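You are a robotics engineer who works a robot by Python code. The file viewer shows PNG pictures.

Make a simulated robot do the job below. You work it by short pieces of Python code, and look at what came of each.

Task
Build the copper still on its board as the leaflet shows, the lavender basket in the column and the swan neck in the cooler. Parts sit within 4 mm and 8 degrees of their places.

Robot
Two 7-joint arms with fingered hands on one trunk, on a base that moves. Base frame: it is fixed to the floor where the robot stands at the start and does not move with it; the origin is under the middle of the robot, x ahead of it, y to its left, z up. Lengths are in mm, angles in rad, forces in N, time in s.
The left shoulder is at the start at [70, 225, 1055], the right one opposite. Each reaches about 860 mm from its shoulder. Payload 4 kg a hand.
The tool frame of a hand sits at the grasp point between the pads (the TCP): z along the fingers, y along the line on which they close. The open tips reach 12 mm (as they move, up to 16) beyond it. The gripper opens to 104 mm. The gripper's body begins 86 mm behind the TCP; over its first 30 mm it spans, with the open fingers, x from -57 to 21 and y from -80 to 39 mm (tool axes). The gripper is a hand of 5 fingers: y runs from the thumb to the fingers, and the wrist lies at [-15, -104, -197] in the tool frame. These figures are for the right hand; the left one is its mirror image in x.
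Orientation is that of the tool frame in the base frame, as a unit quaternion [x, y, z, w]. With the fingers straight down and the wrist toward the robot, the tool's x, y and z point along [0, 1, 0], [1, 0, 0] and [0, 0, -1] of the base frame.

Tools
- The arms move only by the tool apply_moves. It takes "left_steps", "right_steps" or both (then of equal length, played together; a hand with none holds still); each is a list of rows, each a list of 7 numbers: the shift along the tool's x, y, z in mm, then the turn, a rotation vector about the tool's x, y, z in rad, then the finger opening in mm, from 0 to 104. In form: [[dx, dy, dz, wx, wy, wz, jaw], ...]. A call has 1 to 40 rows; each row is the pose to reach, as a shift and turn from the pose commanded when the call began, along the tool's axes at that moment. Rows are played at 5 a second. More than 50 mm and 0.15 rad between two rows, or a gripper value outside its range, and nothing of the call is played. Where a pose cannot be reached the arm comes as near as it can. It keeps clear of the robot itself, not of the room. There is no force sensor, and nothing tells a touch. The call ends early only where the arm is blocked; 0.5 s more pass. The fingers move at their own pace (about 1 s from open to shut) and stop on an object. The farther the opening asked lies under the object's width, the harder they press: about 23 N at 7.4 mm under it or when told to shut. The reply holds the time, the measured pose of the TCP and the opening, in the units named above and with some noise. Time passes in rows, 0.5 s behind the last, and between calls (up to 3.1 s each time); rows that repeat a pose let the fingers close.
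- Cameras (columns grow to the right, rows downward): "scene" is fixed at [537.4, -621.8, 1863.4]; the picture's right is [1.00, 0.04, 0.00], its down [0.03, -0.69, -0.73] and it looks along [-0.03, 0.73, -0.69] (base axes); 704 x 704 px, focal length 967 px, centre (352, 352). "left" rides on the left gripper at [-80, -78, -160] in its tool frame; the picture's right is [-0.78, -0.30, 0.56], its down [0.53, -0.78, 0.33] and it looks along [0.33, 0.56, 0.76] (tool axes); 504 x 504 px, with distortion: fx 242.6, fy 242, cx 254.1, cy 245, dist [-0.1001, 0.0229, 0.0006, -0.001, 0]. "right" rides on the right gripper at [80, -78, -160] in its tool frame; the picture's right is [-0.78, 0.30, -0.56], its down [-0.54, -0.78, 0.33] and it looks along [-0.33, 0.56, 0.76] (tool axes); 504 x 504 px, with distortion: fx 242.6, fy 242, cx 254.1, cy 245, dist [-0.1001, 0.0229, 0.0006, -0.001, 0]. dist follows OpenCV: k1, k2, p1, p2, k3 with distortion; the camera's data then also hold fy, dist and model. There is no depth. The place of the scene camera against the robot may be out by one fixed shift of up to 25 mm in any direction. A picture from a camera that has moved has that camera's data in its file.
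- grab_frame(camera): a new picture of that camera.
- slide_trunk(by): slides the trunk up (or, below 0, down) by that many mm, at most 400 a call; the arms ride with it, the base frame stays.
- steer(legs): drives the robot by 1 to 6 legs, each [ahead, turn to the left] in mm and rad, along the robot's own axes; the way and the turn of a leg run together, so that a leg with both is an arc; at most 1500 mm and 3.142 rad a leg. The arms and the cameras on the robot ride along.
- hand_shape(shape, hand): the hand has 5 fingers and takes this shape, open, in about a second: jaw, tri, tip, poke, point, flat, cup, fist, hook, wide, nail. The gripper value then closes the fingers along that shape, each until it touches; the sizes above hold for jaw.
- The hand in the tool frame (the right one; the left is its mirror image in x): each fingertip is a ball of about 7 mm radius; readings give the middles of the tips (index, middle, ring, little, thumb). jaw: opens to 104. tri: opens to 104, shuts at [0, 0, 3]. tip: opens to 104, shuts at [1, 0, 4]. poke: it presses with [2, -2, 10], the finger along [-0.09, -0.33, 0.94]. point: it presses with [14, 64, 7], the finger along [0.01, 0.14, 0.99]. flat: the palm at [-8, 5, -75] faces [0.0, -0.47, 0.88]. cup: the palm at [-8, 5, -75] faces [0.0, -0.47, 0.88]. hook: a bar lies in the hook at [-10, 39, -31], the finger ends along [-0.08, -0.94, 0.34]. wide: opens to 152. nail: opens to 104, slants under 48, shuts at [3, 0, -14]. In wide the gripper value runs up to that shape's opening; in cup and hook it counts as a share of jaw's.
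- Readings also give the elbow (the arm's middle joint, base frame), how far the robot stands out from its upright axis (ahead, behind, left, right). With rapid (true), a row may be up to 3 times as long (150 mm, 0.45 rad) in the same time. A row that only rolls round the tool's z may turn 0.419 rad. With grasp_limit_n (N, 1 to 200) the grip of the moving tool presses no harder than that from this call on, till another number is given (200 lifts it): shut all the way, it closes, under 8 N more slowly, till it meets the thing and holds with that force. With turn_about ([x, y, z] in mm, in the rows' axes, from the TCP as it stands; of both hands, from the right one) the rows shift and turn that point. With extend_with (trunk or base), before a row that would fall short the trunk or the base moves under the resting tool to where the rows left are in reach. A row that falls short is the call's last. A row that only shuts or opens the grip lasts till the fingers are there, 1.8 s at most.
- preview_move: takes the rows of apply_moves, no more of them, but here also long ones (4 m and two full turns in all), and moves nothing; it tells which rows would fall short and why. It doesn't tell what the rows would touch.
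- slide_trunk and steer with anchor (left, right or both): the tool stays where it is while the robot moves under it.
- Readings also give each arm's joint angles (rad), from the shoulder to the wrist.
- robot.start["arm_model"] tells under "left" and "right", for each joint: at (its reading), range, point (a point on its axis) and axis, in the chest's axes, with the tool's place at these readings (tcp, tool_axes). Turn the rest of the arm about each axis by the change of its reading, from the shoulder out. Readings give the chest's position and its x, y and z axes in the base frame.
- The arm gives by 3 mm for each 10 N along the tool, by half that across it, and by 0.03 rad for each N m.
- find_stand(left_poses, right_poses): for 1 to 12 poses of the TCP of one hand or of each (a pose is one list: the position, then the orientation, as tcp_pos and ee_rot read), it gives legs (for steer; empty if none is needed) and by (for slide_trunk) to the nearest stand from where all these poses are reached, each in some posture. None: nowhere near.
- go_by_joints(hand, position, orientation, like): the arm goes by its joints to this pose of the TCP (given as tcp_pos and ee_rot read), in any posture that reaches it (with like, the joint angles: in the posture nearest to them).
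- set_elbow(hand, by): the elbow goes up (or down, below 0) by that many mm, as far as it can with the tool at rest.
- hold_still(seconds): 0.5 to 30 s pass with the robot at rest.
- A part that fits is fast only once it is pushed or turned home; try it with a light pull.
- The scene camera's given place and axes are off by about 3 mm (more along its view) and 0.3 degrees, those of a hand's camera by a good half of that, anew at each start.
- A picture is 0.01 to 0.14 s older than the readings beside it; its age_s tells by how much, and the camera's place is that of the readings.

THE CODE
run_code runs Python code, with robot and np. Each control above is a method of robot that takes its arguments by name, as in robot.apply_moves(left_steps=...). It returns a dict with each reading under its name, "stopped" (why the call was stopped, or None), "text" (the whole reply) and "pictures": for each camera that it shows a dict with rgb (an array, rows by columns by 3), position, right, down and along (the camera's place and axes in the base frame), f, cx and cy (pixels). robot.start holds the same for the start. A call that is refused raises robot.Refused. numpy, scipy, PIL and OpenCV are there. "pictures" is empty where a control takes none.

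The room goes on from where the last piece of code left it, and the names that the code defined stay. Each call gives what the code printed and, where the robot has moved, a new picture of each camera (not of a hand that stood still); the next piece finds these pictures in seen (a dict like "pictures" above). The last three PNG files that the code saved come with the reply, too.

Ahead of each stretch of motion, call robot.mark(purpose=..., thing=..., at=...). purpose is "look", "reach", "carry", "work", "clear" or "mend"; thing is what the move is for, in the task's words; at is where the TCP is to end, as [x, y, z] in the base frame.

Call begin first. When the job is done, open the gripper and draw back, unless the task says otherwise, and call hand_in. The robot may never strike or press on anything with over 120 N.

Request:
begin()

```text
The code runs in /workdir/runs/start0.
t: 0.0
left_tcp_pos: [429.8, 561.6, 1051.3]
left_ee_rot: [0.707, 0.707, 0.001, 0.0]
left_finger_gap: 103.5
left_shape: jaw
left_fingertips: [[-6.0, 58.6, 3.1], [11.0, 58.6, 4.7], [27.8, 60.0, -0.5], [42.9, 57.1, -19.3], [0.0, -58.9, 1.7]]
left_joint angles: [1.134, 1.627, -0.538, 1.599, 1.62, -1.522, 0.0]
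left_elbow: [72.2, 555.4, 1077.2]
right_tcp_pos: [476.1, -198.3, 1103.2]
right_ee_rot: [0.708, 0.707, 0.0, 0.0]
right_finger_gap: 103.9
right_shape: jaw
right_fingertips: [[5.6, 58.3, 2.9], [-11.3, 59.0, 4.0], [-27.8, 58.7, -0.2], [-42.7, 57.1, -19.9], [-0.7, -59.5, 2.4]]
right_joint angles: [1.696, 0.764, -0.853, 1.963, 1.333, -2.011, 1.012]
right_elbow: [312.5, -440.7, 1102.1]
trunk travel left (down, up): [-550.0, 390.0]
robot x, y, heading: [-3.8, -1.8, -0.001]
stands out: [552.0, 270.0, 624.0, 521.0]
chest position: [-0.1, 0.4, 1054.3]
chest axes: [[1.0, 0.0, -0.0001], [0.0, 1.0, -0.0001], [0.0001, 0.0001, 1.0]]
at 0 s; pictures: scene, right, left
```

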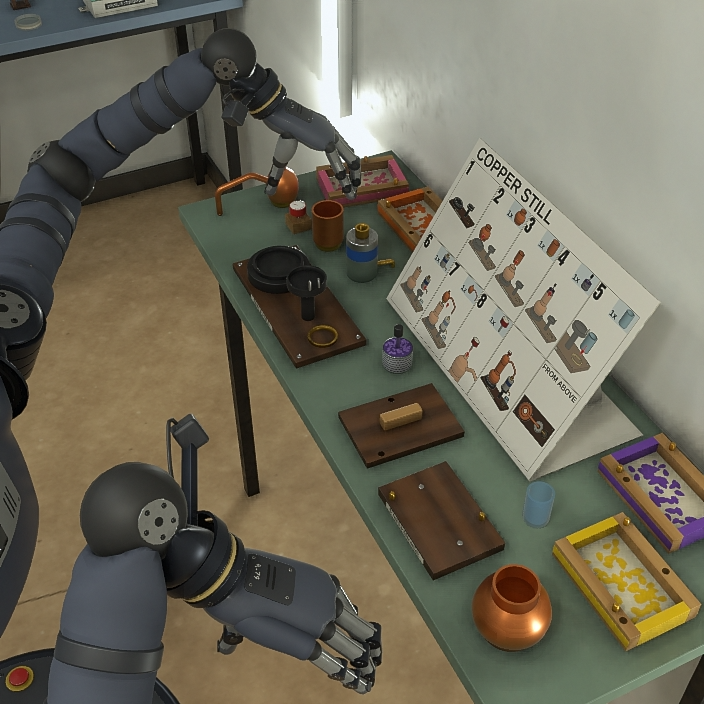

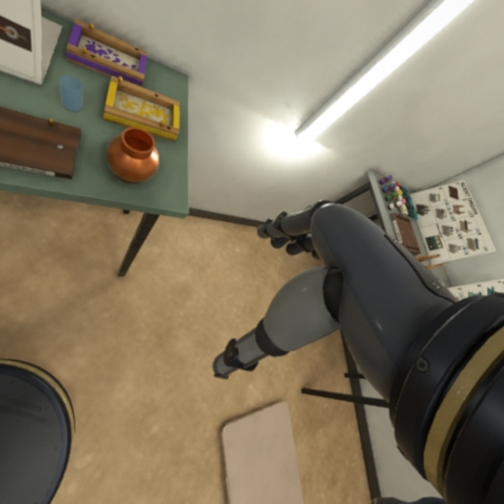

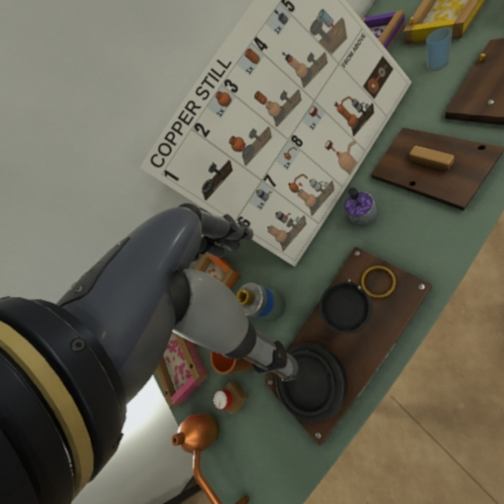

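```python
import numpy as np, cv2, os, json
from PIL import Image
S=robot.start
print(S.keys())
print({k:(v if k!='rgb' else v.shape) for k,v in S['pictures']['scene'].items()})
print({k:(v if k!='rgb' else v.shape) for k,v in S['pictures']['left'].items()})
print({k:(v if k!='rgb' else v.shape) for k,v in S['pictures']['right'].items()})
print(S['arm_model'])
def crop(pic,x0,y0,x1,y1,s,name):
    im=pic['rgb'] if isinstance(pic,dict) else pic
    c=Image.fromarray(im[y0:y1,x0:x1]).resize((int((x1-x0)*s),int((y1-y0)*s)),Image.LANCZOS)
    c.save(name)
P0=S['pictures']
crop(P0['scene'],380,130,670,490,3.5,'a.png')
crop(P0['scene'],190,140,450,400,4,'b.png')
crop(P0['left'],130,0,430,280,4,'c.png')
```

```text
dict_keys(['stopped', 'text', 't', 'left_tcp_pos', 'left_ee_rot', 'left_finger_gap', 'left_shape', 'left_fingertips', 'left_joint angles', 'left_elbow', 'right_tcp_pos', 'right_ee_rot', 'right_finger_gap', 'right_shape', 'right_fingertips', 'right_joint angles', 'right_elbow', 'trunk travel left (down, up)', 'robot x, y, heading', 'stands out', 'chest position', 'chest axes', 'pictures', 'arm_model'])
{'position': array([ 537.4, -621.8, 1863.4]), 'right': array([0.999 , 0.0449, 0.    ]), 'down': array([ 0.0308, -0.6855, -0.7275]), 'along': array([-0.0327,  0.7267, -0.6861]), 'f': 967.1, 'cx': 352.0, 'cy': 352.0, 'age_s': 0.098, 'rgb': (704, 704, 3)}
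{'position': array([ 351.5,  479.6, 1211.3]), 'right': array([-0.2958, -0.7757, -0.5576]), 'down': array([-0.7775,  0.5346, -0.3313]), 'along': array([ 0.555 ,  0.3355, -0.7612]), 'f': 242.6, 'cx': 254.1, 'cy': 245.0, 'fy': 242.0, 'dist': array([-0.1001,  0.0229,  0.0006, -0.001 ,  0.    ]), 'model': 'radial', 'age_s': 0.047, 'rgb': (504, 504, 3)}
{'position': array([ 398.6, -117.2, 1263.2]), 'right': array([ 0.2956, -0.7765,  0.5564]), 'down': array([-0.7774, -0.5341, -0.3323]), 'along': array([ 0.5553, -0.3343, -0.7615]), 'f': 242.6, 'cx': 254.1, 'cy': 245.0, 'fy': 242.0, 'dist': array([-0.1001,  0.0229,  0.0006, -0.001 ,  0.    ]), 'model': 'radial', 'age_s': 0.032, 'rgb': (504, 504, 3)}
{'left': {'at': [1.13516, 1.627, -0.53704, 1.59907, 1.61897, -1.52245, -0.0007], 'range': [[-1.15192, 2.96706], [-0.40143, 2.56563], [-2.56563, 2.56563], [0.03491, 2.51327], [-2.86234, 2.86234], [-2.00713, 2.00713], [-3.00197, 3.00197]], 'point': [[69.9, 154.9, 0.1], [69.9, 224.9, 0.1], [64.8, 323.7, 2.5], [69.6, 554.9, 19.2], [151.0, 574.9, 75.8], [325.3, 575.0, 194.5], [358.4, 575.0, 150.5]], 'axis': [[0.0, -1.0, -0.0001], [0.4219, -0.0001, 0.9067], [0.0509, -0.9984, -0.0238], [0.562, 0.0483, -0.8257], [-0.8267, -0.0004, -0.5627], [0.0004, -1.0, 0.0002], [-0.602, -0.0001, 0.7985]], 'slides': [False, False, False, False, False, False, False], 'tcp': [429.8, 560.1, -2.8], 'tool_axes': [[0.0001, 1.0, 0.0002], [1.0, -0.0001, 0.0003], [0.0003, 0.0002, -1.0]]}, 'right': {'at': [1.69559, 0.76411, -0.85347, 1.9635, 1.33308, -2.0101, 1.01194], 'range': [[-1.15192, 2.96706], [-0.40143, 2.56563], [-2.56563, 2.56563], [0.03491, 2.51327], [-2.86234, 2.86234], [-2.00713, 2.00713], [-3.00197, 3.00197]], 'point': [[69.9, -155.1, 0.1], [69.9, -225.1, 0.0], [140.8, -293.6, 8.9], [315.0, -442.6, 44.1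], [344.2, -375.1, 113.5], [371.2, -213.3, 246.0], [404.3, -213.4, 202.1]], 'axis': [[0.0, -1.0, -0.0001], [0.1246, 0.0001, -0.9922], [0.7164, -0.6919, 0.0899], [-0.5452, -0.4747, 0.6909], [0.1281, 0.7673, 0.6283], [0.6767, -0.5308, 0.5102], [0.6017, -0.0006, -0.7987]], 'slides': [False, False, False, False, False, False, False], 'tcp': [475.7, -198.5, 48.7], 'tool_axes': [[0.001, 1.0, -0.0001], [1.0, -0.001, -0.0001], [-0.0001, -0.0001, -1.0]]}}
at 0 s; pictures: a.png, b.png, c.png
```

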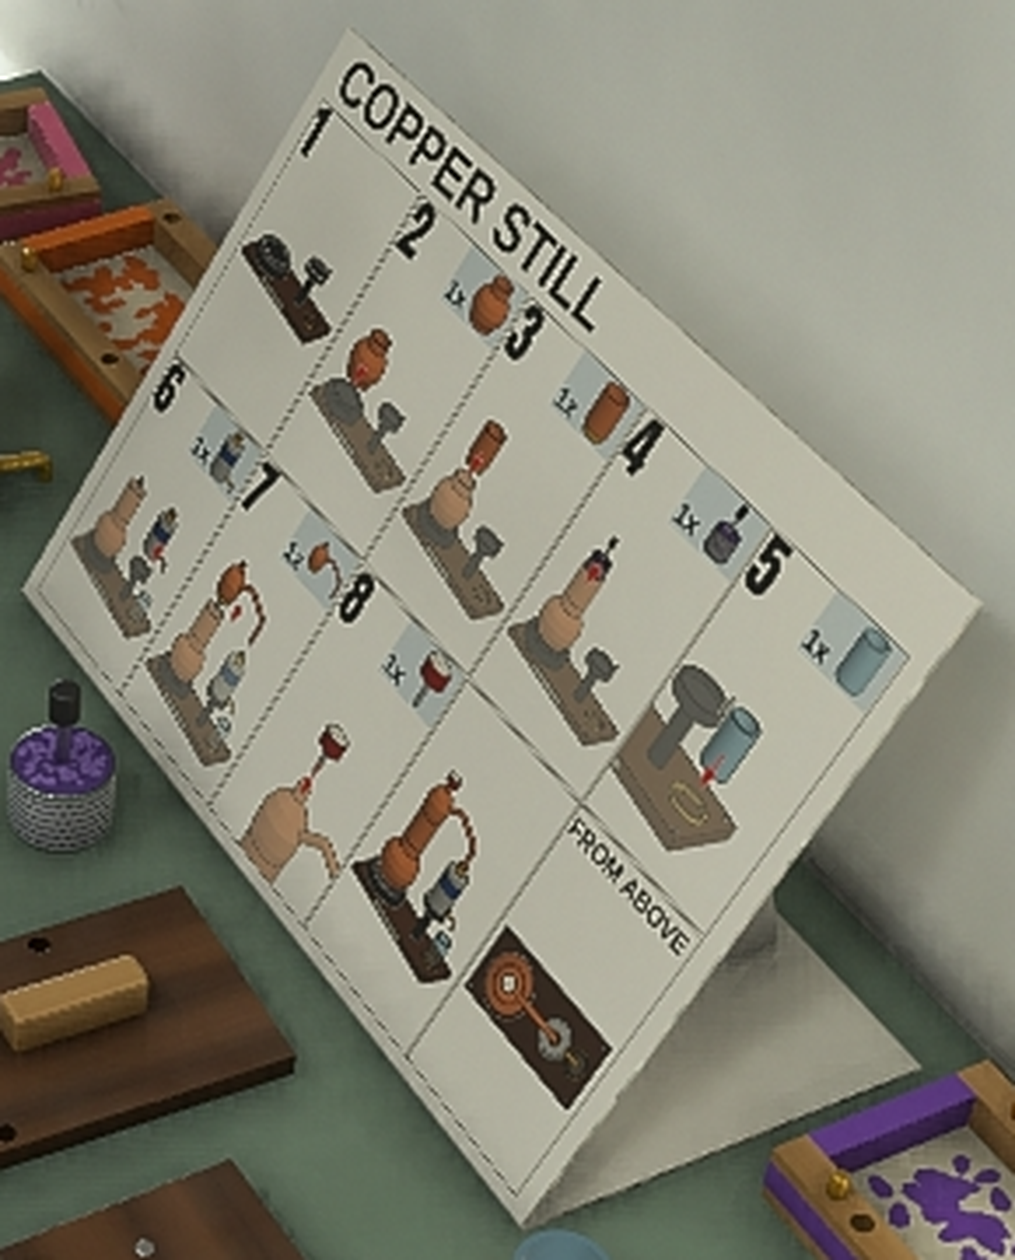

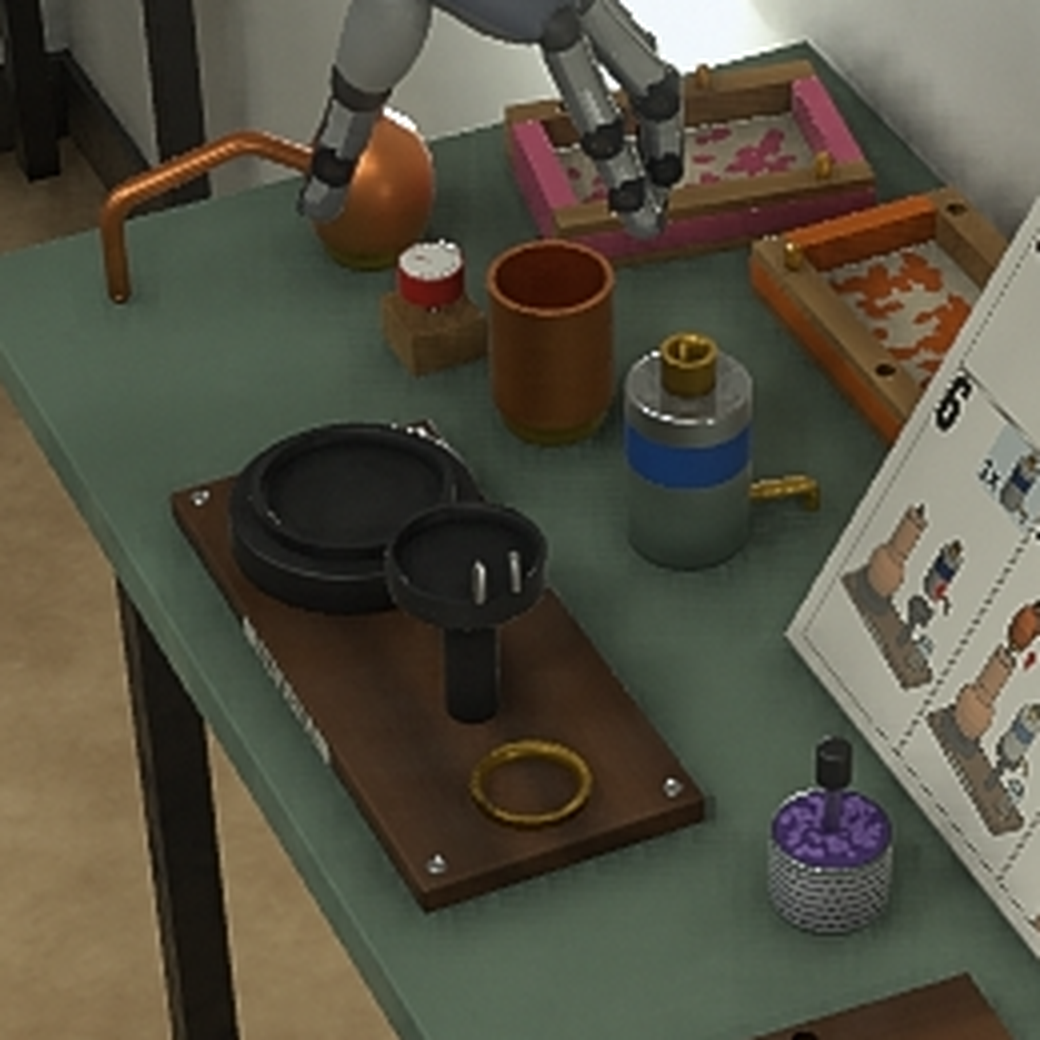

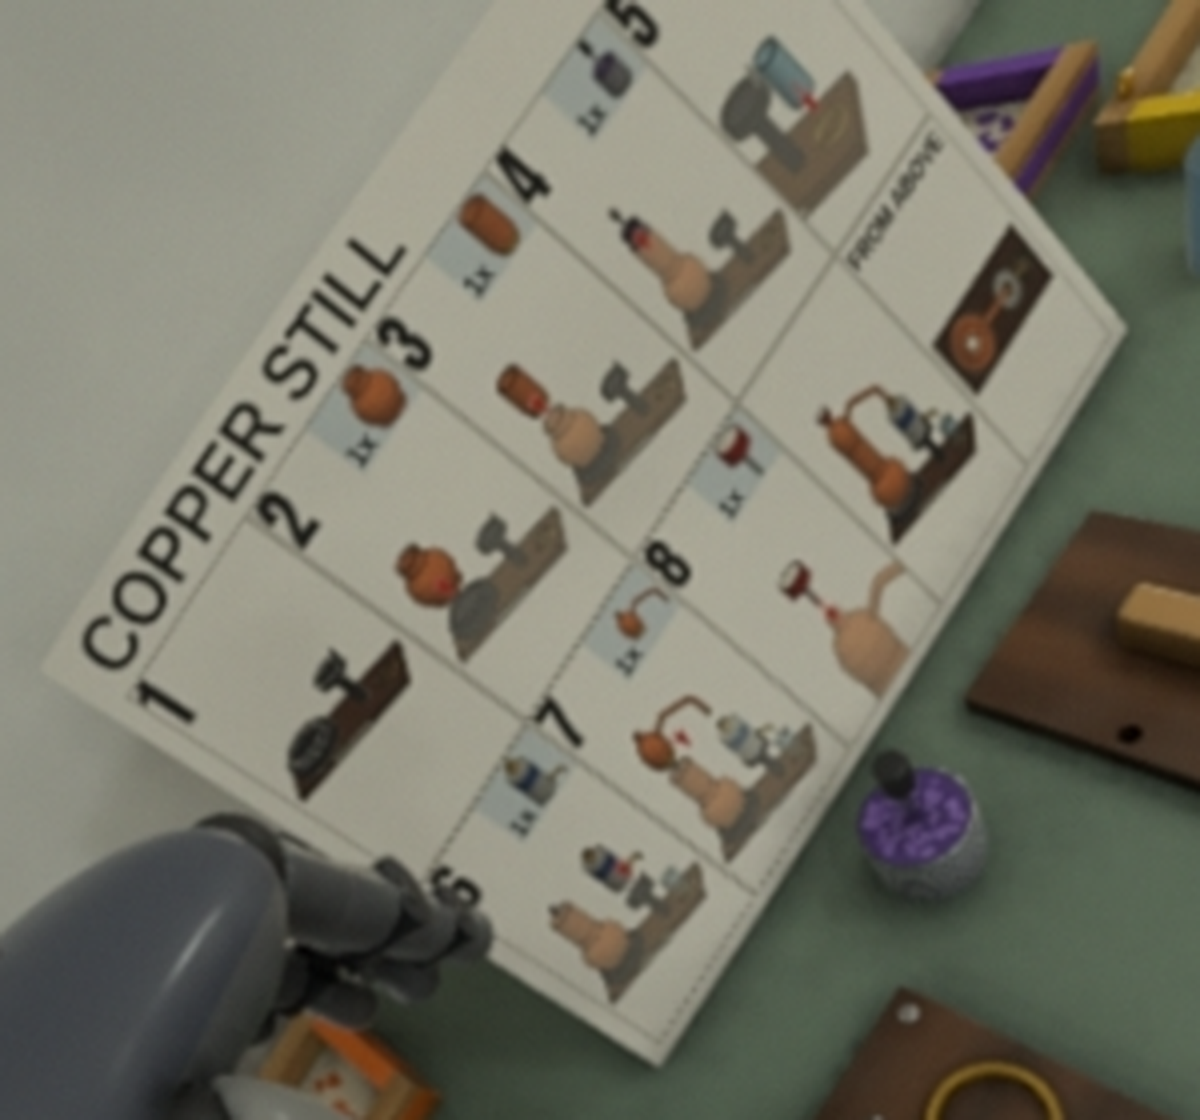

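```python
from scipy.spatial.transform import Rotation as Rot
def avg(cam,n=8):
    ps=[robot.grab_frame(camera=cam) for _ in range(n)]
    ps=[p['pictures'][cam] for p in ps]
    out=dict(ps[0]); out['rgb']=np.clip(np.mean([p['rgb'].astype(float) for p in ps],0)+0.5,0,255).astype(np.uint8)
    for k in ('position','right','down','along'):
        out[k]=np.mean([p[k] for p in ps],0)
    return out
def camR(p):
    M=np.array([p['right'],p['down'],p['along']]).T
    U,_,Vt=np.linalg.svd(M); return U@Vt
def Kd(p):
    K=np.array([[p['f'],0,p['cx']],[0,p.get('fy',p['f']),p['cy']],[0,0,1.]])
    d=np.array(p.get('dist',np.zeros(5)),float); return K,d
def ray(p,u,v):
    K,d=Kd(p)
    x=cv2.undistortPointsIter(np.array([[[u,v]]],float),K,d,None,None,(3,100,1e-10))[0,0]
    r=camR(p)@np.array([x[0],x[1],1.]); return np.array(p['position'],float),r/np.linalg.norm(r)
def onz(p,u,v,z):
    o,r=ray(p,u,v); return o+r*(z-o[2])/r[2]
def proj(p,X):
    X=np.atleast_2d(np.array(X,float)); K,d=Kd(p)
    Xc=(X-p['position'])@camR(p)
    uv,_=cv2.projectPoints(Xc,np.zeros(3),np.zeros(3),K,d); return uv[:,0,:]
def tri(obs):
    A=np.zeros((3,3));b=np.zeros(3);L=[]
    for p,u,v in obs:
        o,r=ray(p,u,v);M=np.eye(3)-np.outer(r,r);A+=M;b+=M@o;L.append((o,M))
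    X=np.linalg.solve(A,b); return X,[round(float(np.linalg.norm(M@(X-o))),1) for o,M in L]
np.set_printoptions(precision=3,suppress=True,linewidth=160)
A_s=avg('scene',10);A_l=avg('left',10);A_r=avg('right',10)
def gcrop(pic,x0,y0,x1,y1,s,name,step=10,gamma=1.0,pts=None):
    im=pic['rgb']
    c=cv2.resize(im[y0:y1,x0:x1],None,fx=s,fy=s,interpolation=cv2.INTER_CUBIC)
    if gamma!=1: c=(255*(c/255.)**gamma).astype(np.uint8)
    c=np.ascontiguousarray(c)
    if pts is not None:
        for pp,col in pts:
            for u,v in np.atleast_2d(pp):
                cv2.circle(c,(int(round((u-x0+0.5)*s-0.5)),int(round((v-y0+0.5)*s-0.5))),1,col,-1)
    if step:
        for x in range((x0//step+1)*step,x1,step):
            X=int((x-x0+0.5)*s); cv2.line(c,(X,0),(X,8),(255,255,0),1); cv2.putText(c,str(x),(X-12,20),0,0.38,(255,255,0),1)
        for y in range((y0//step+1)*step,y1,step):
            Y=int((y-y0+0.5)*s); cv2.line(c,(0,Y),(8,Y),(255,255,0),1); cv2.putText(c,str(y),(10,Y+4),0,0.38,(255,255,0),1)
    if name: Image.fromarray(c).save(name)
    return c
# rectify the leaflet
src=np.float32([[480,138.5],[660,302],[529,480],[386,298]])
W,H=1600,1100
M=cv2.getPerspectiveTransform(src,np.float32([[0,0],[W,0],[W,H],[0,H]]))
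Image.fromarray(cv2.warpPerspective(A_s['rgb'],M,(W,H),flags=cv2.INTER_CUBIC)).save('a.png')
gcrop(A_s,200,150,420,390,5,'b.png',gamma=0.7)
gcrop(A_l,150,170,450,504,3.5,'c.png',step=20,gamma=0.7)
```

```text
at 0 s; pictures: a.png, b.png, c.png
```

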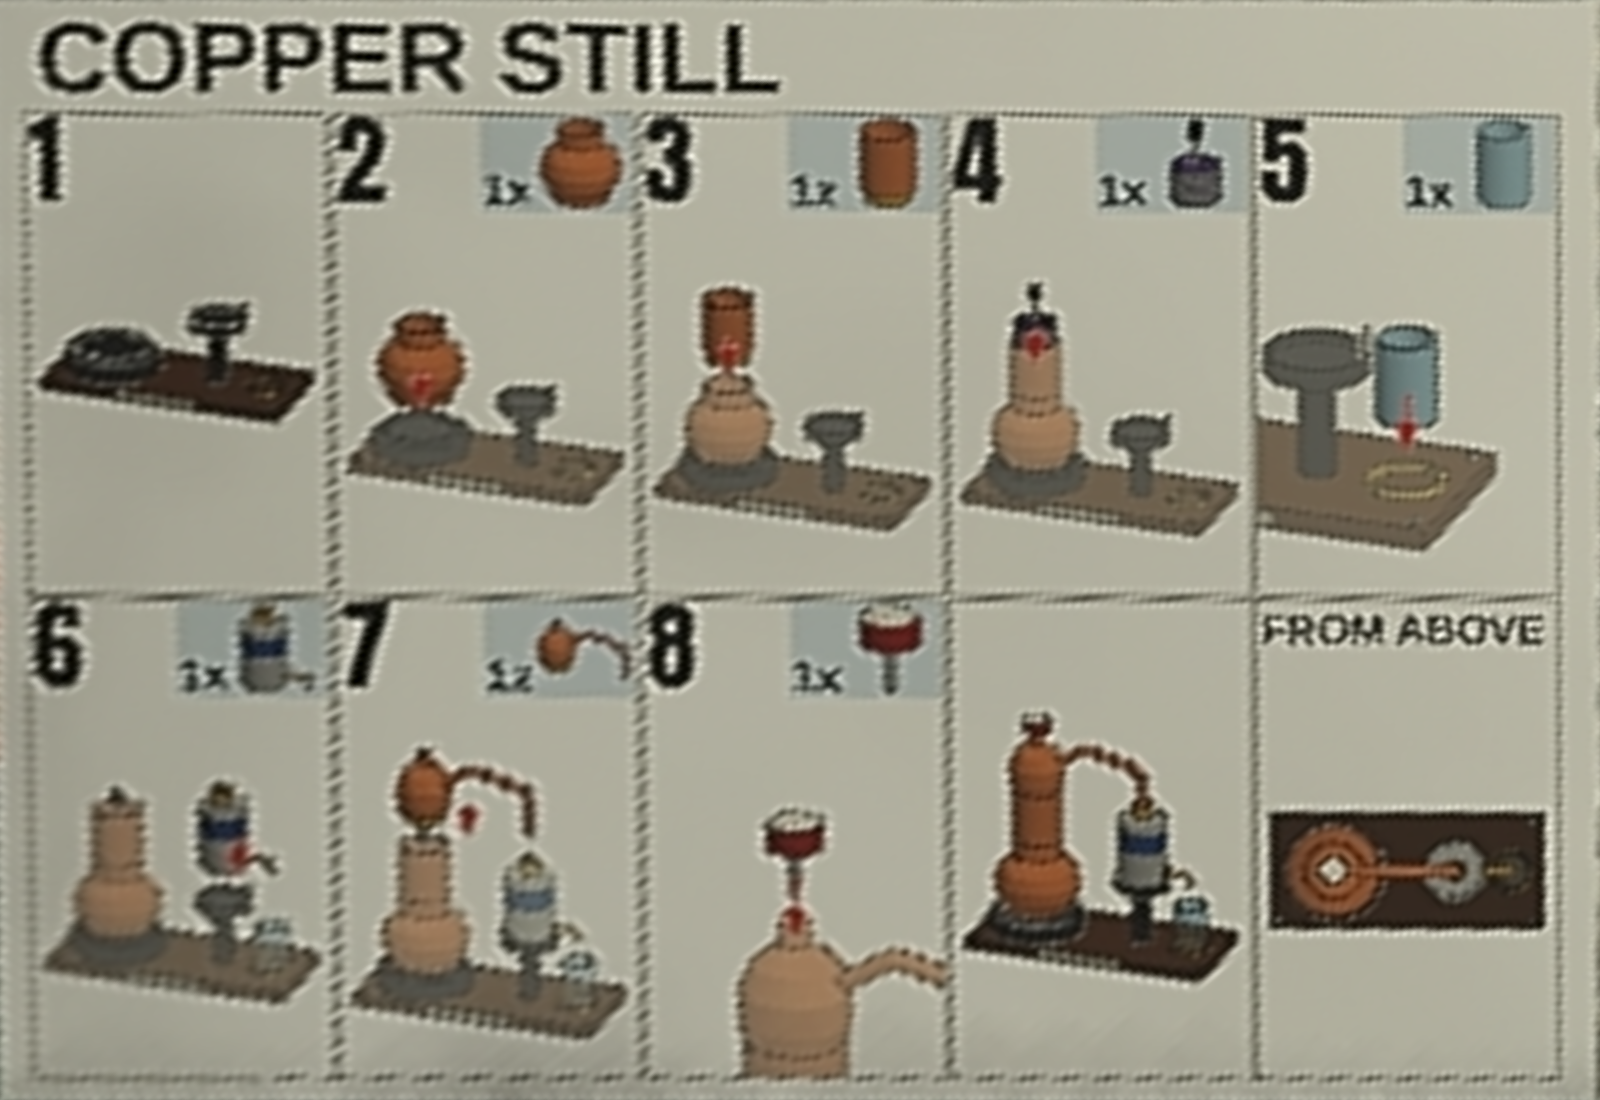

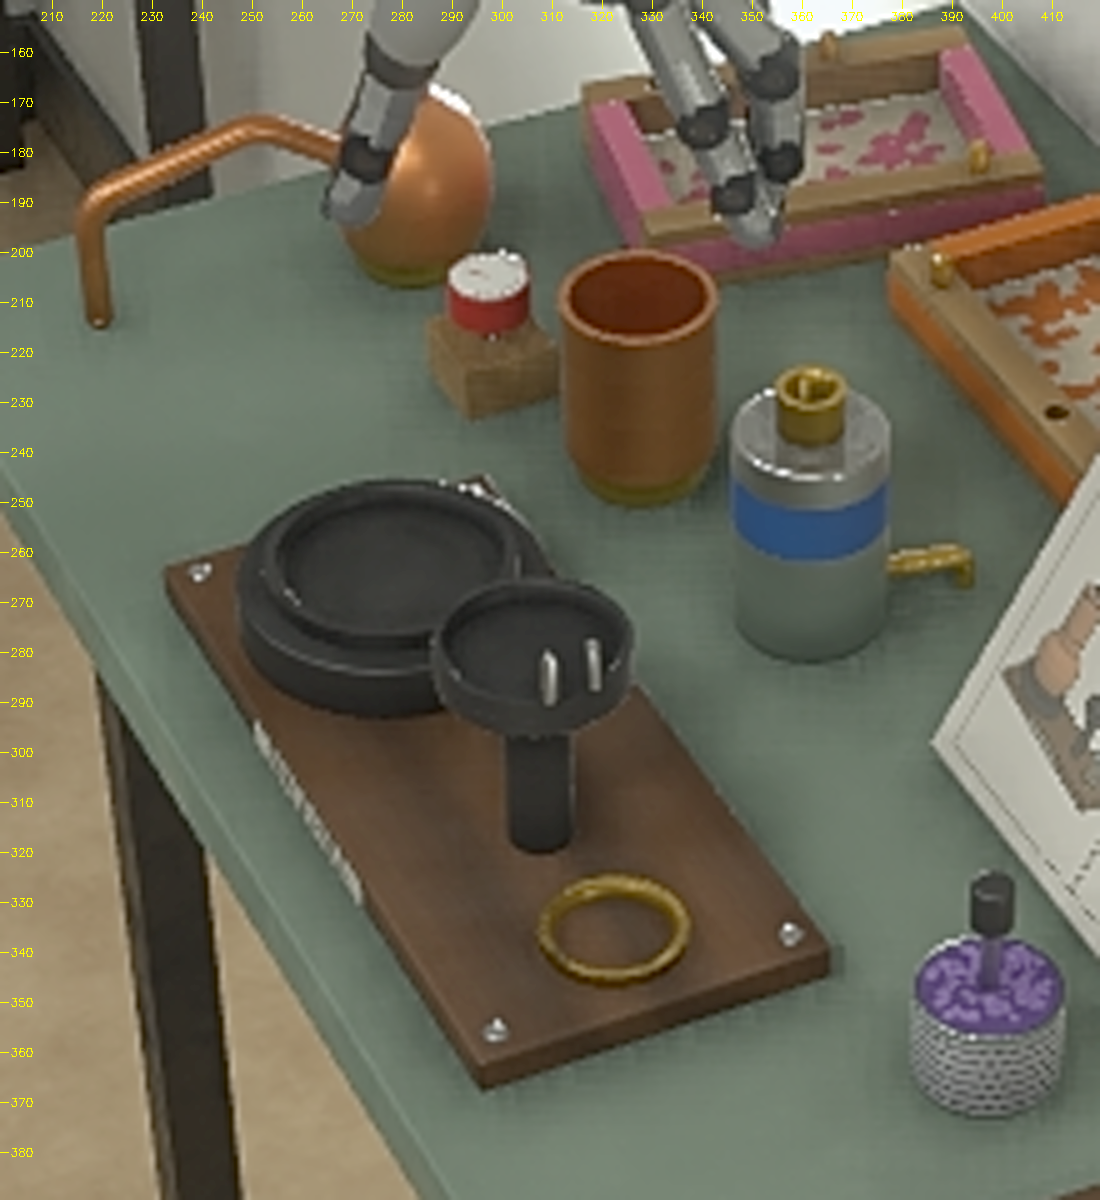

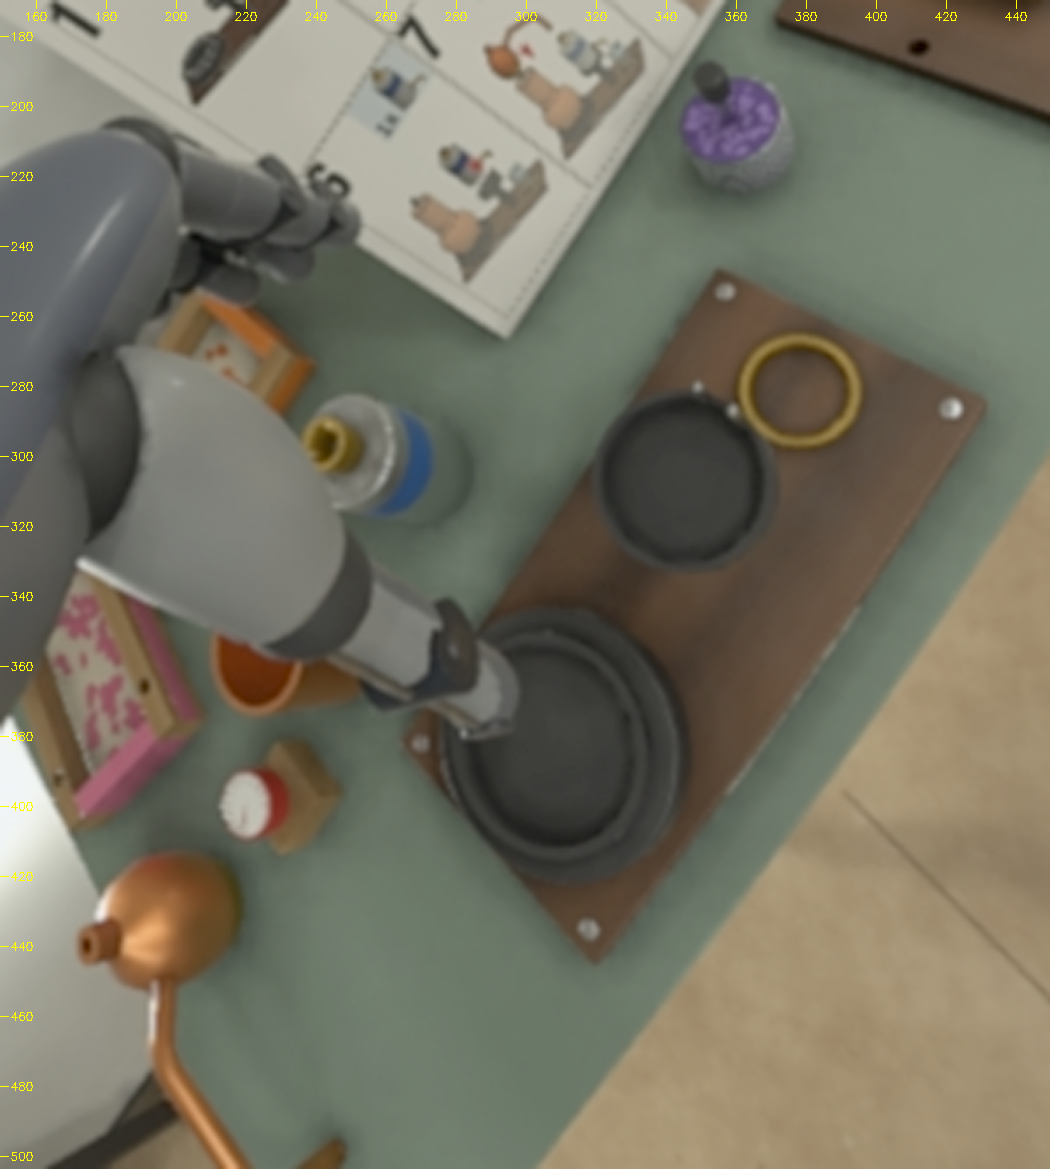

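```python
gcrop(A_s,330,370,704,704,3.2,'a.png',step=20,gamma=0.7)
gcrop(A_r,0,0,220,230,5,'b.png',gamma=0.7)
gcrop(A_l,330,0,504,230,5,'c.png',gamma=0.7)
```

```text
at 0 s; pictures: a.png, b.png, c.png
```

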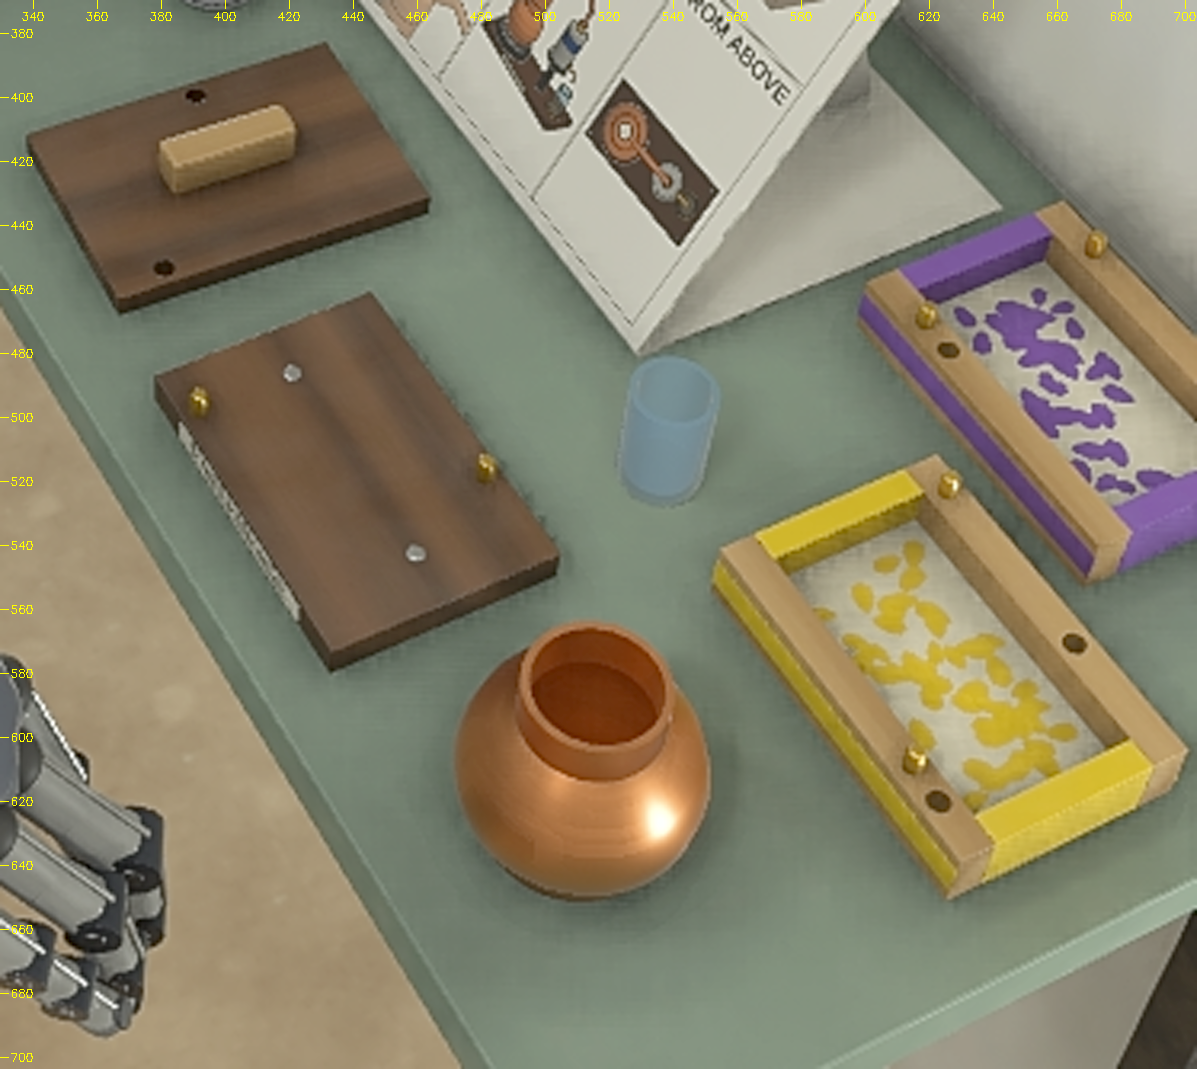

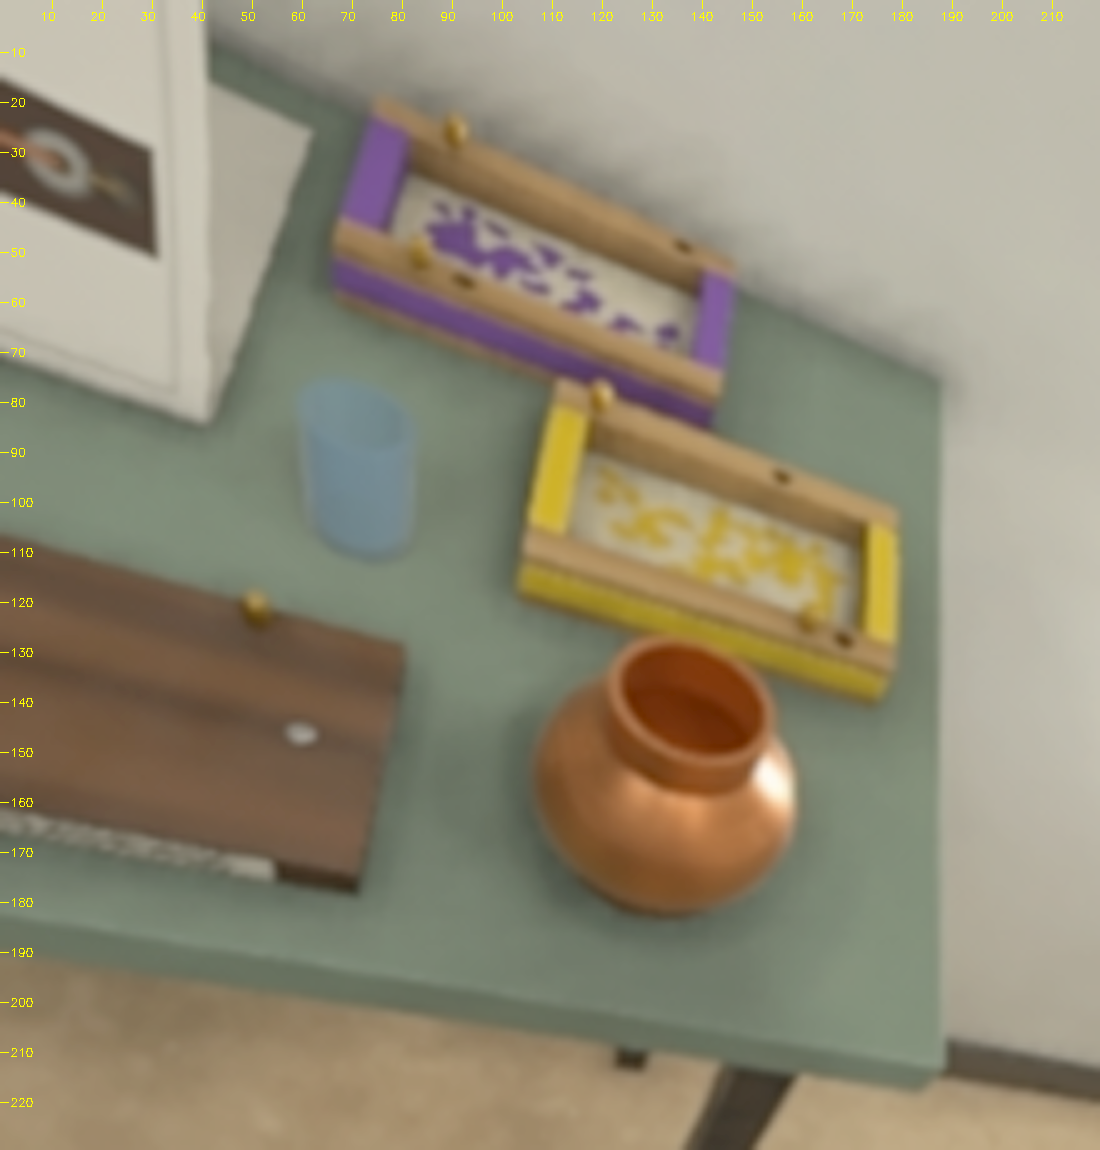

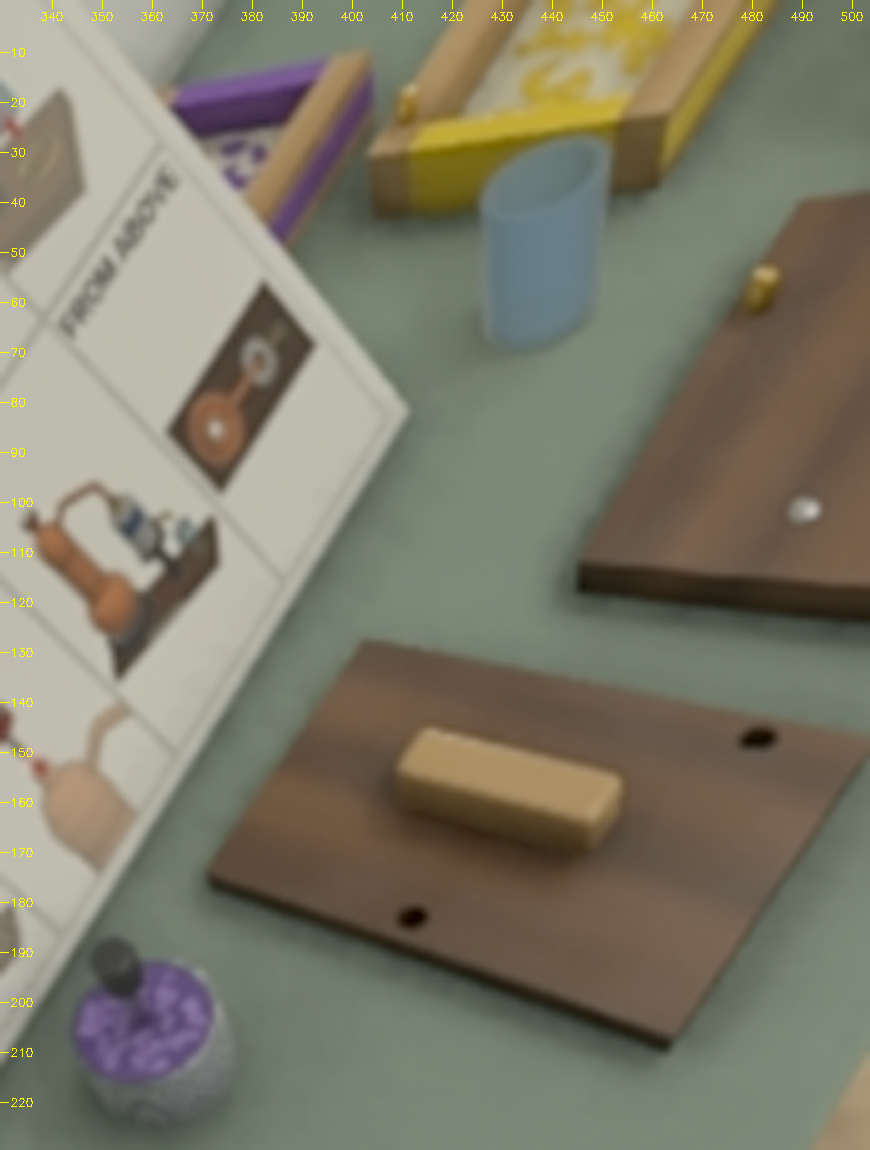

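```python
from scipy.optimize import least_squares
def cp(x0,y0,s): return lambda X,Y:(x0+(X+0.5)/s-0.5,y0+(Y+0.5)/s-0.5)
sb=cp(200,150,5);lc=cp(150,170,3.5);sa=cp(330,370,3.2);l2=cp(330,0,5);rb=cp(0,0,5)
VIEWS={'s':('scene',A_s),'l0':('left',A_l),'r0':('right',A_r)}
OBS={
'scA':{'s':sb(497,1029),'l0':lc(951,408)},'scB':{'s':sb(791,934),'l0':lc(725,291)},
'scC':{'s':sb(200,572),'l0':lc(589,929)},'scD':{'s':sb(471,489),'l0':lc(420,743)},
'ring':{'s':sb(614,928),'l0':lc(800,391)},'pin1':{'s':sb(549,655),'l0':lc(734,409)},'pin2':{'s':sb(593,643),'l0':lc(698,386)},
'thermo':{'s':sb(489,275),'l0':lc(246,805)},'coolsock':{'s':sb(811,386),'l0':lc(326,441)},'leafBL':{'s':sb(932,744),'l0':lc(506,338)},
'h1':{'s':sa(195,96),'l0':l2(412,917)},'h2':{'s':sa(164,268),'l0':l2(757,738)},'sc1':{'s':sa(292,373),'l0':l2(804,510)},
'sc2':{'s':sa(416,553),'r0':rb(300,733)},'peg':{'s':sa(486,466),'l0':l2(763,288),'r0':rb(256,608)},
'leafBR':{'s':sa(638,353),'l0':l2(410,411),'r0':rb(208,423)},'ypeg':{'s':sa(950,485),'l0':l2(407,103),'r0':rb(601,396)},
'yh1':{'s':sa(1074,643),'r0':rb(782,477)},'yh2':{'s':sa(938,801),'r0':rb(843,639)},'ph':{'s':sa(948,350),'r0':rb(463,282)},
'ppeg':{'s':sa(1096,244),'r0':rb(455,131)},'standc':{'s':sa(1003,208),'r0':rb(312,129)},'dial':{'s':sa(625,131),'l0':l2(215,429)},
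}
CAL={c:np.zeros(6) for c in ('scene','left','right')}
def corr(cam,p,c=None):
    c=CAL[cam] if c is None else c
    R=camR(p); q=dict(p)
    q['position']=np.array(p['position'])+R@c[:3]
    R2=R@Rot.from_rotvec(c[3:]).as_matrix()
    q['right'],q['down'],q['along']=R2[:,0],R2[:,1],R2[:,2]; return q
def bundle(OBS,VIEWS,extra=None,verbose=True,pv=(0.5,0.0015)):
    names=list(OBS); vn=[v for v in VIEWS if VIEWS[v][0]!='scene']
    X0=np.array([tri([(corr(*VIEWS[v]),*uv) for v,uv in OBS[n].items()])[0] for n in names])
    cams=['scene','left','right']
    def unpack(x):
        C={c:x[6*i:6*i+6]*np.array([1,1,1,1e-3,1e-3,1e-3]) for i,c in enumerate(cams)}
        D={v:x[18+6*i:24+6*i]*np.array([1,1,1,1e-3,1e-3,1e-3]) for i,v in enumerate(vn)}
        return C,D,x[18+6*len(vn):].reshape(-1,3)
    def res(x,det=False):
        C,D,X=unpack(x); r=[];dd={}
        for v,(cam,p) in VIEWS.items():
            q=corr(cam,p,C[cam]+D.get(v,0))
            idx=[i for i,n in enumerate(names) if v in OBS[n]]
            if not idx: continue
            e=proj(q,X[idx])-np.array([OBS[names[i]][v] for i in idx]); r.append(e.ravel()/0.4)
            for i,ee in zip(idx,e): dd.setdefault(names[i],{})[v]=np.round(ee,1).tolist()
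        r.append(C['scene']/np.array([12,12,12,.005,.005,.005]))
        for c in cams[1:]: r.append(C[c]/np.array([1.7,1.7,2.2,.003,.003,.003]))
        for v in vn: r.append(D[v]/np.array([pv[0]]*3+[pv[1]]*3))
        if extra: r.append(np.array(extra(dict(zip(names,X)))))
        return dd if det else np.concatenate(r)
    x0=np.concatenate([np.concatenate([CAL[c]*np.array([1,1,1,1e3,1e3,1e3]) for c in cams]),np.zeros(6*len(vn)),X0.ravel()])
    s=least_squares(res,x0,loss='soft_l1',f_scale=2)
    C,D,X=unpack(s.x); dd=res(s.x,True)
    cov=np.linalg.inv(s.jac.T@s.jac); sd=np.sqrt(np.diag(cov))[18+6*len(vn):].reshape(-1,3)
    if verbose:
        for c in cams: print(c,C[c][:3],C[c][3:]*1e3)
        for n,x,e in zip(names,X,sd): print(n,np.round(x,1),np.round(e,1),dd[n])
    return C,D,dict(zip(names,X))
def extra(P):
    z=[P[k][2] for k in('scA','scB','scC','scD')]
    return [(a-np.mean(z))/0.3 for a in z]+[(P['h1'][2]-P['h2'][2])/.3,(P['sc1'][2]-P['sc2'][2])/.3,(P['yh1'][2]-P['yh2'][2])/.3,(P['yh1'][2]-P['ph'][2])/.3,(P['leafBL'][2]-P['leafBR'][2])/.5]
C,D,PT=bundle(OBS,VIEWS,extra)
CAL.update(C)
print(camR(A_s)@C['scene'][:3])
```

```text
scene [ 6.817 10.568  8.005] [-2.117 -0.1   -1.58 ]
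left [-0.936 -0.677 -0.136] [ 0.934 -0.025 -1.221]
right [-0.325  1.066  0.046] [-0.998 -0.308 -1.131]
scA [415.3 438.6 832.6] [1.9 2.1 2.9] {'s': [-0.2, 0.1], 'l0': [-0.1, -0.1]}
scB [503.4 486.3 832.6] [2.  2.3 2.9] {'s': [0.1, -0.1], 'l0': [0.1, 0.1]}
scC [295.6 658.5 832.6] [2.1 3.  2.9] {'s': [-0.1, -0.3], 'l0': [0.1, -0.1]}
scD [383.7 707.7 832.6] [2.1 3.3 2.9] {'s': [0.2, 0.1], 'l0': [-0.0, 0.1]}
ring [448.  482.7 835.6] [1.9 2.2 3. ] {'s': [-0.2, 0.1], 'l0': [-0.1, -0.1]}
pin1 [429.2 502.2 928.3] [1.8 2.1 2.6] {'s': [-0.0, 0.0], 'l0': [-0.0, -0.0]}
pin2 [441.7 508.5 928.2] [1.8 2.2 2.6] {'s': [-0.2, 0.1], 'l0': [-0.1, -0.1]}
thermo [383.7 789.8 864.9] [2.1 5.2 4.2] {'s': [0.0, -0.0], 'l0': [0.0, 0.0]}
coolsock [501.9 657.8 916.5] [2.1 3.1 2.9] {'s': [-0.1, 0.2], 'l0': [-0.2, -0.1]}
leafBL [545.5 591.5 822.6] [2.2 2.8 3.1] {'s': [0.2, -0.1], 'l0': [0.2, 0.2]}
h1 [557.  355.8 829.1] [2.1 2.  2.9] {'s': [0.3, -0.1], 'l0': [0.2, 0.2]}
h2 [545.2 252.5 829.1] [2.1 1.8 2.9] {'s': [0.2, -0.1], 'l0': [0.2, 0.1]}
sc1 [599.9 194.  833.3] [2.2 1.9 3. ] {'s': [0.1, -0.1], 'l0': [0.1, 0.1]}
sc2 [648.2 105.8 833.3] [2.4 1.9 3. ] {'s': [0.0, -0.0], 'r0': [0.0, 0.1]}
peg [677.1 144.6 839.7] [2.5 1.9 3. ] {'s': [-0.1, 0.1], 'l0': [-0.1, -0.1], 'r0': [-0.1, -0.0]}
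leafBR [746.5 220.  822.5] [2.8 2.  3.1] {'s': [-0.2, 0.1], 'l0': [-0.3, -0.2], 'r0': [0.1, 0.0]}
ypeg [859.  135.5 851.4] [3.3 2.  3.1] {'s': [0.1, -0.1], 'l0': [0.1, 0.0], 'r0': [0.0, 0.2]}
yh1 [896.   66.9 846. ] [3.6 2.1 3.2] {'s': [0.0, 0.1], 'r0': [-0.1, -0.1]}
yh2 [833.6  -3.6 846. ] [3.3 2.1 3.2] {'s': [0.0, -0.1], 'r0': [0.1, 0.1]}
ph [870.7 208.5 846. ] [3.4 2.2 3.2] {'s': [-0.0, 0.1], 'r0': [0.0, -0.1]}
ppeg [941.  264.6 851.6] [3.8 2.7 3.6] {'s': [-0.0, 0.2], 'r0': [-0.1, -0.3]}
standc [915.5 310.2 822.9] [3.7 2.9 3.8] {'s': [-0.0, -0.2], 'r0': [0.1, 0.2]}
dial [740.9 296.6 878.2] [2.7 2.  2.8] {'s': [0.0, -0.0], 'l0': [0.0, 0.0]}
[  6.874  -1.12  -13.18 ]
at 0 s; pictures: none, as the robot has not moved
```

```python
cs,cl,cr=corr('scene',A_s),corr('left',A_l),corr('right',A_r)
def tile(ims,name,cols=2):
    h=max(i.shape[0] for i in ims);w=max(i.shape[1] for i in ims)
    rows=(len(ims)+cols-1)//cols
    T=np.zeros((rows*h,cols*w,3),np.uint8)
    for k,i in enumerate(ims): T[(k//cols)*h:(k//cols)*h+i.shape[0],(k%cols)*w:(k%cols)*w+i.shape[1]]=i
    Image.fromarray(T).save(name)
print('pot rim',tri([(cs,*sa(595,687)),(cr,*rb(691,700))]))
print('glass top',tri([(cs,*sa(673,391)),(cr,*rb(355,415)),(cl,*l2(546,179))]))
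print('column top',tri([(cs,*sb(639,298)),(cl,*lc(258,662))]))
print('basket knob',tri([(cs,*sb(993,885)),(cl,*l2(112,957))]))
print('basket top',tri([(cs,*sb(990,986)),(cl,*l2(144,1021))]))
print('burner top',tri([(cs,*sb(394,563)),(cl,*lc(548,743))]))
print('stand top',tri([(cs,*sb(533,644)),(cl,*lc(680,477))]))
print('neck knee',tri([(cs,*sb(258,127)),(cl,*lc(163,1062))]))
print('neck end',tri([(cs,*sb(99,322)),(cl,*lc(338,1152))]))
for n,z in (('headtop',905),('headtop',900),('headtop',910)): print(n,onz(cl,*lc(87,944),z))
gcrop(A_s,460,550,565,660,10,'a.png',gamma=0.7,step=5)
gcrop(A_s,300,190,405,295,10,'b.png',gamma=0.7,step=5)
gcrop(A_s,205,155,320,240,10,'c.png',gamma=0.7,step=5)
```

```text
pot rim (array([702.533,   0.696, 905.002]), [0.6, 0.6])
glass top (array([749.812, 162.796, 870.   ]), [0.3, 1.1, 0.9])
column top (array([438.559, 748.587, 884.444]), [1.6, 1.6])
basket knob (array([564.476, 442.628, 894.627]), [0.0, 0.0])
basket top (array([564.764, 442.363, 853.796]), [0.3, 0.3])
burner top (array([364.241, 637.253, 854.806]), [0.8, 0.8])
stand top (array([421.911, 530.952, 909.207]), [0.4, 0.4])
neck knee (array([295.394, 852.488, 882.685]), [0.1, 0.1])
neck end (array([235.403, 825.168, 814.647]), [0.1, 0.1])
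headtop [348.641 864.787 905.   ]
headtop [348.583 871.052 900.   ]
headtop [348.7   858.522 910.   ]
at 0 s; pictures: a.png, b.png, c.png
```

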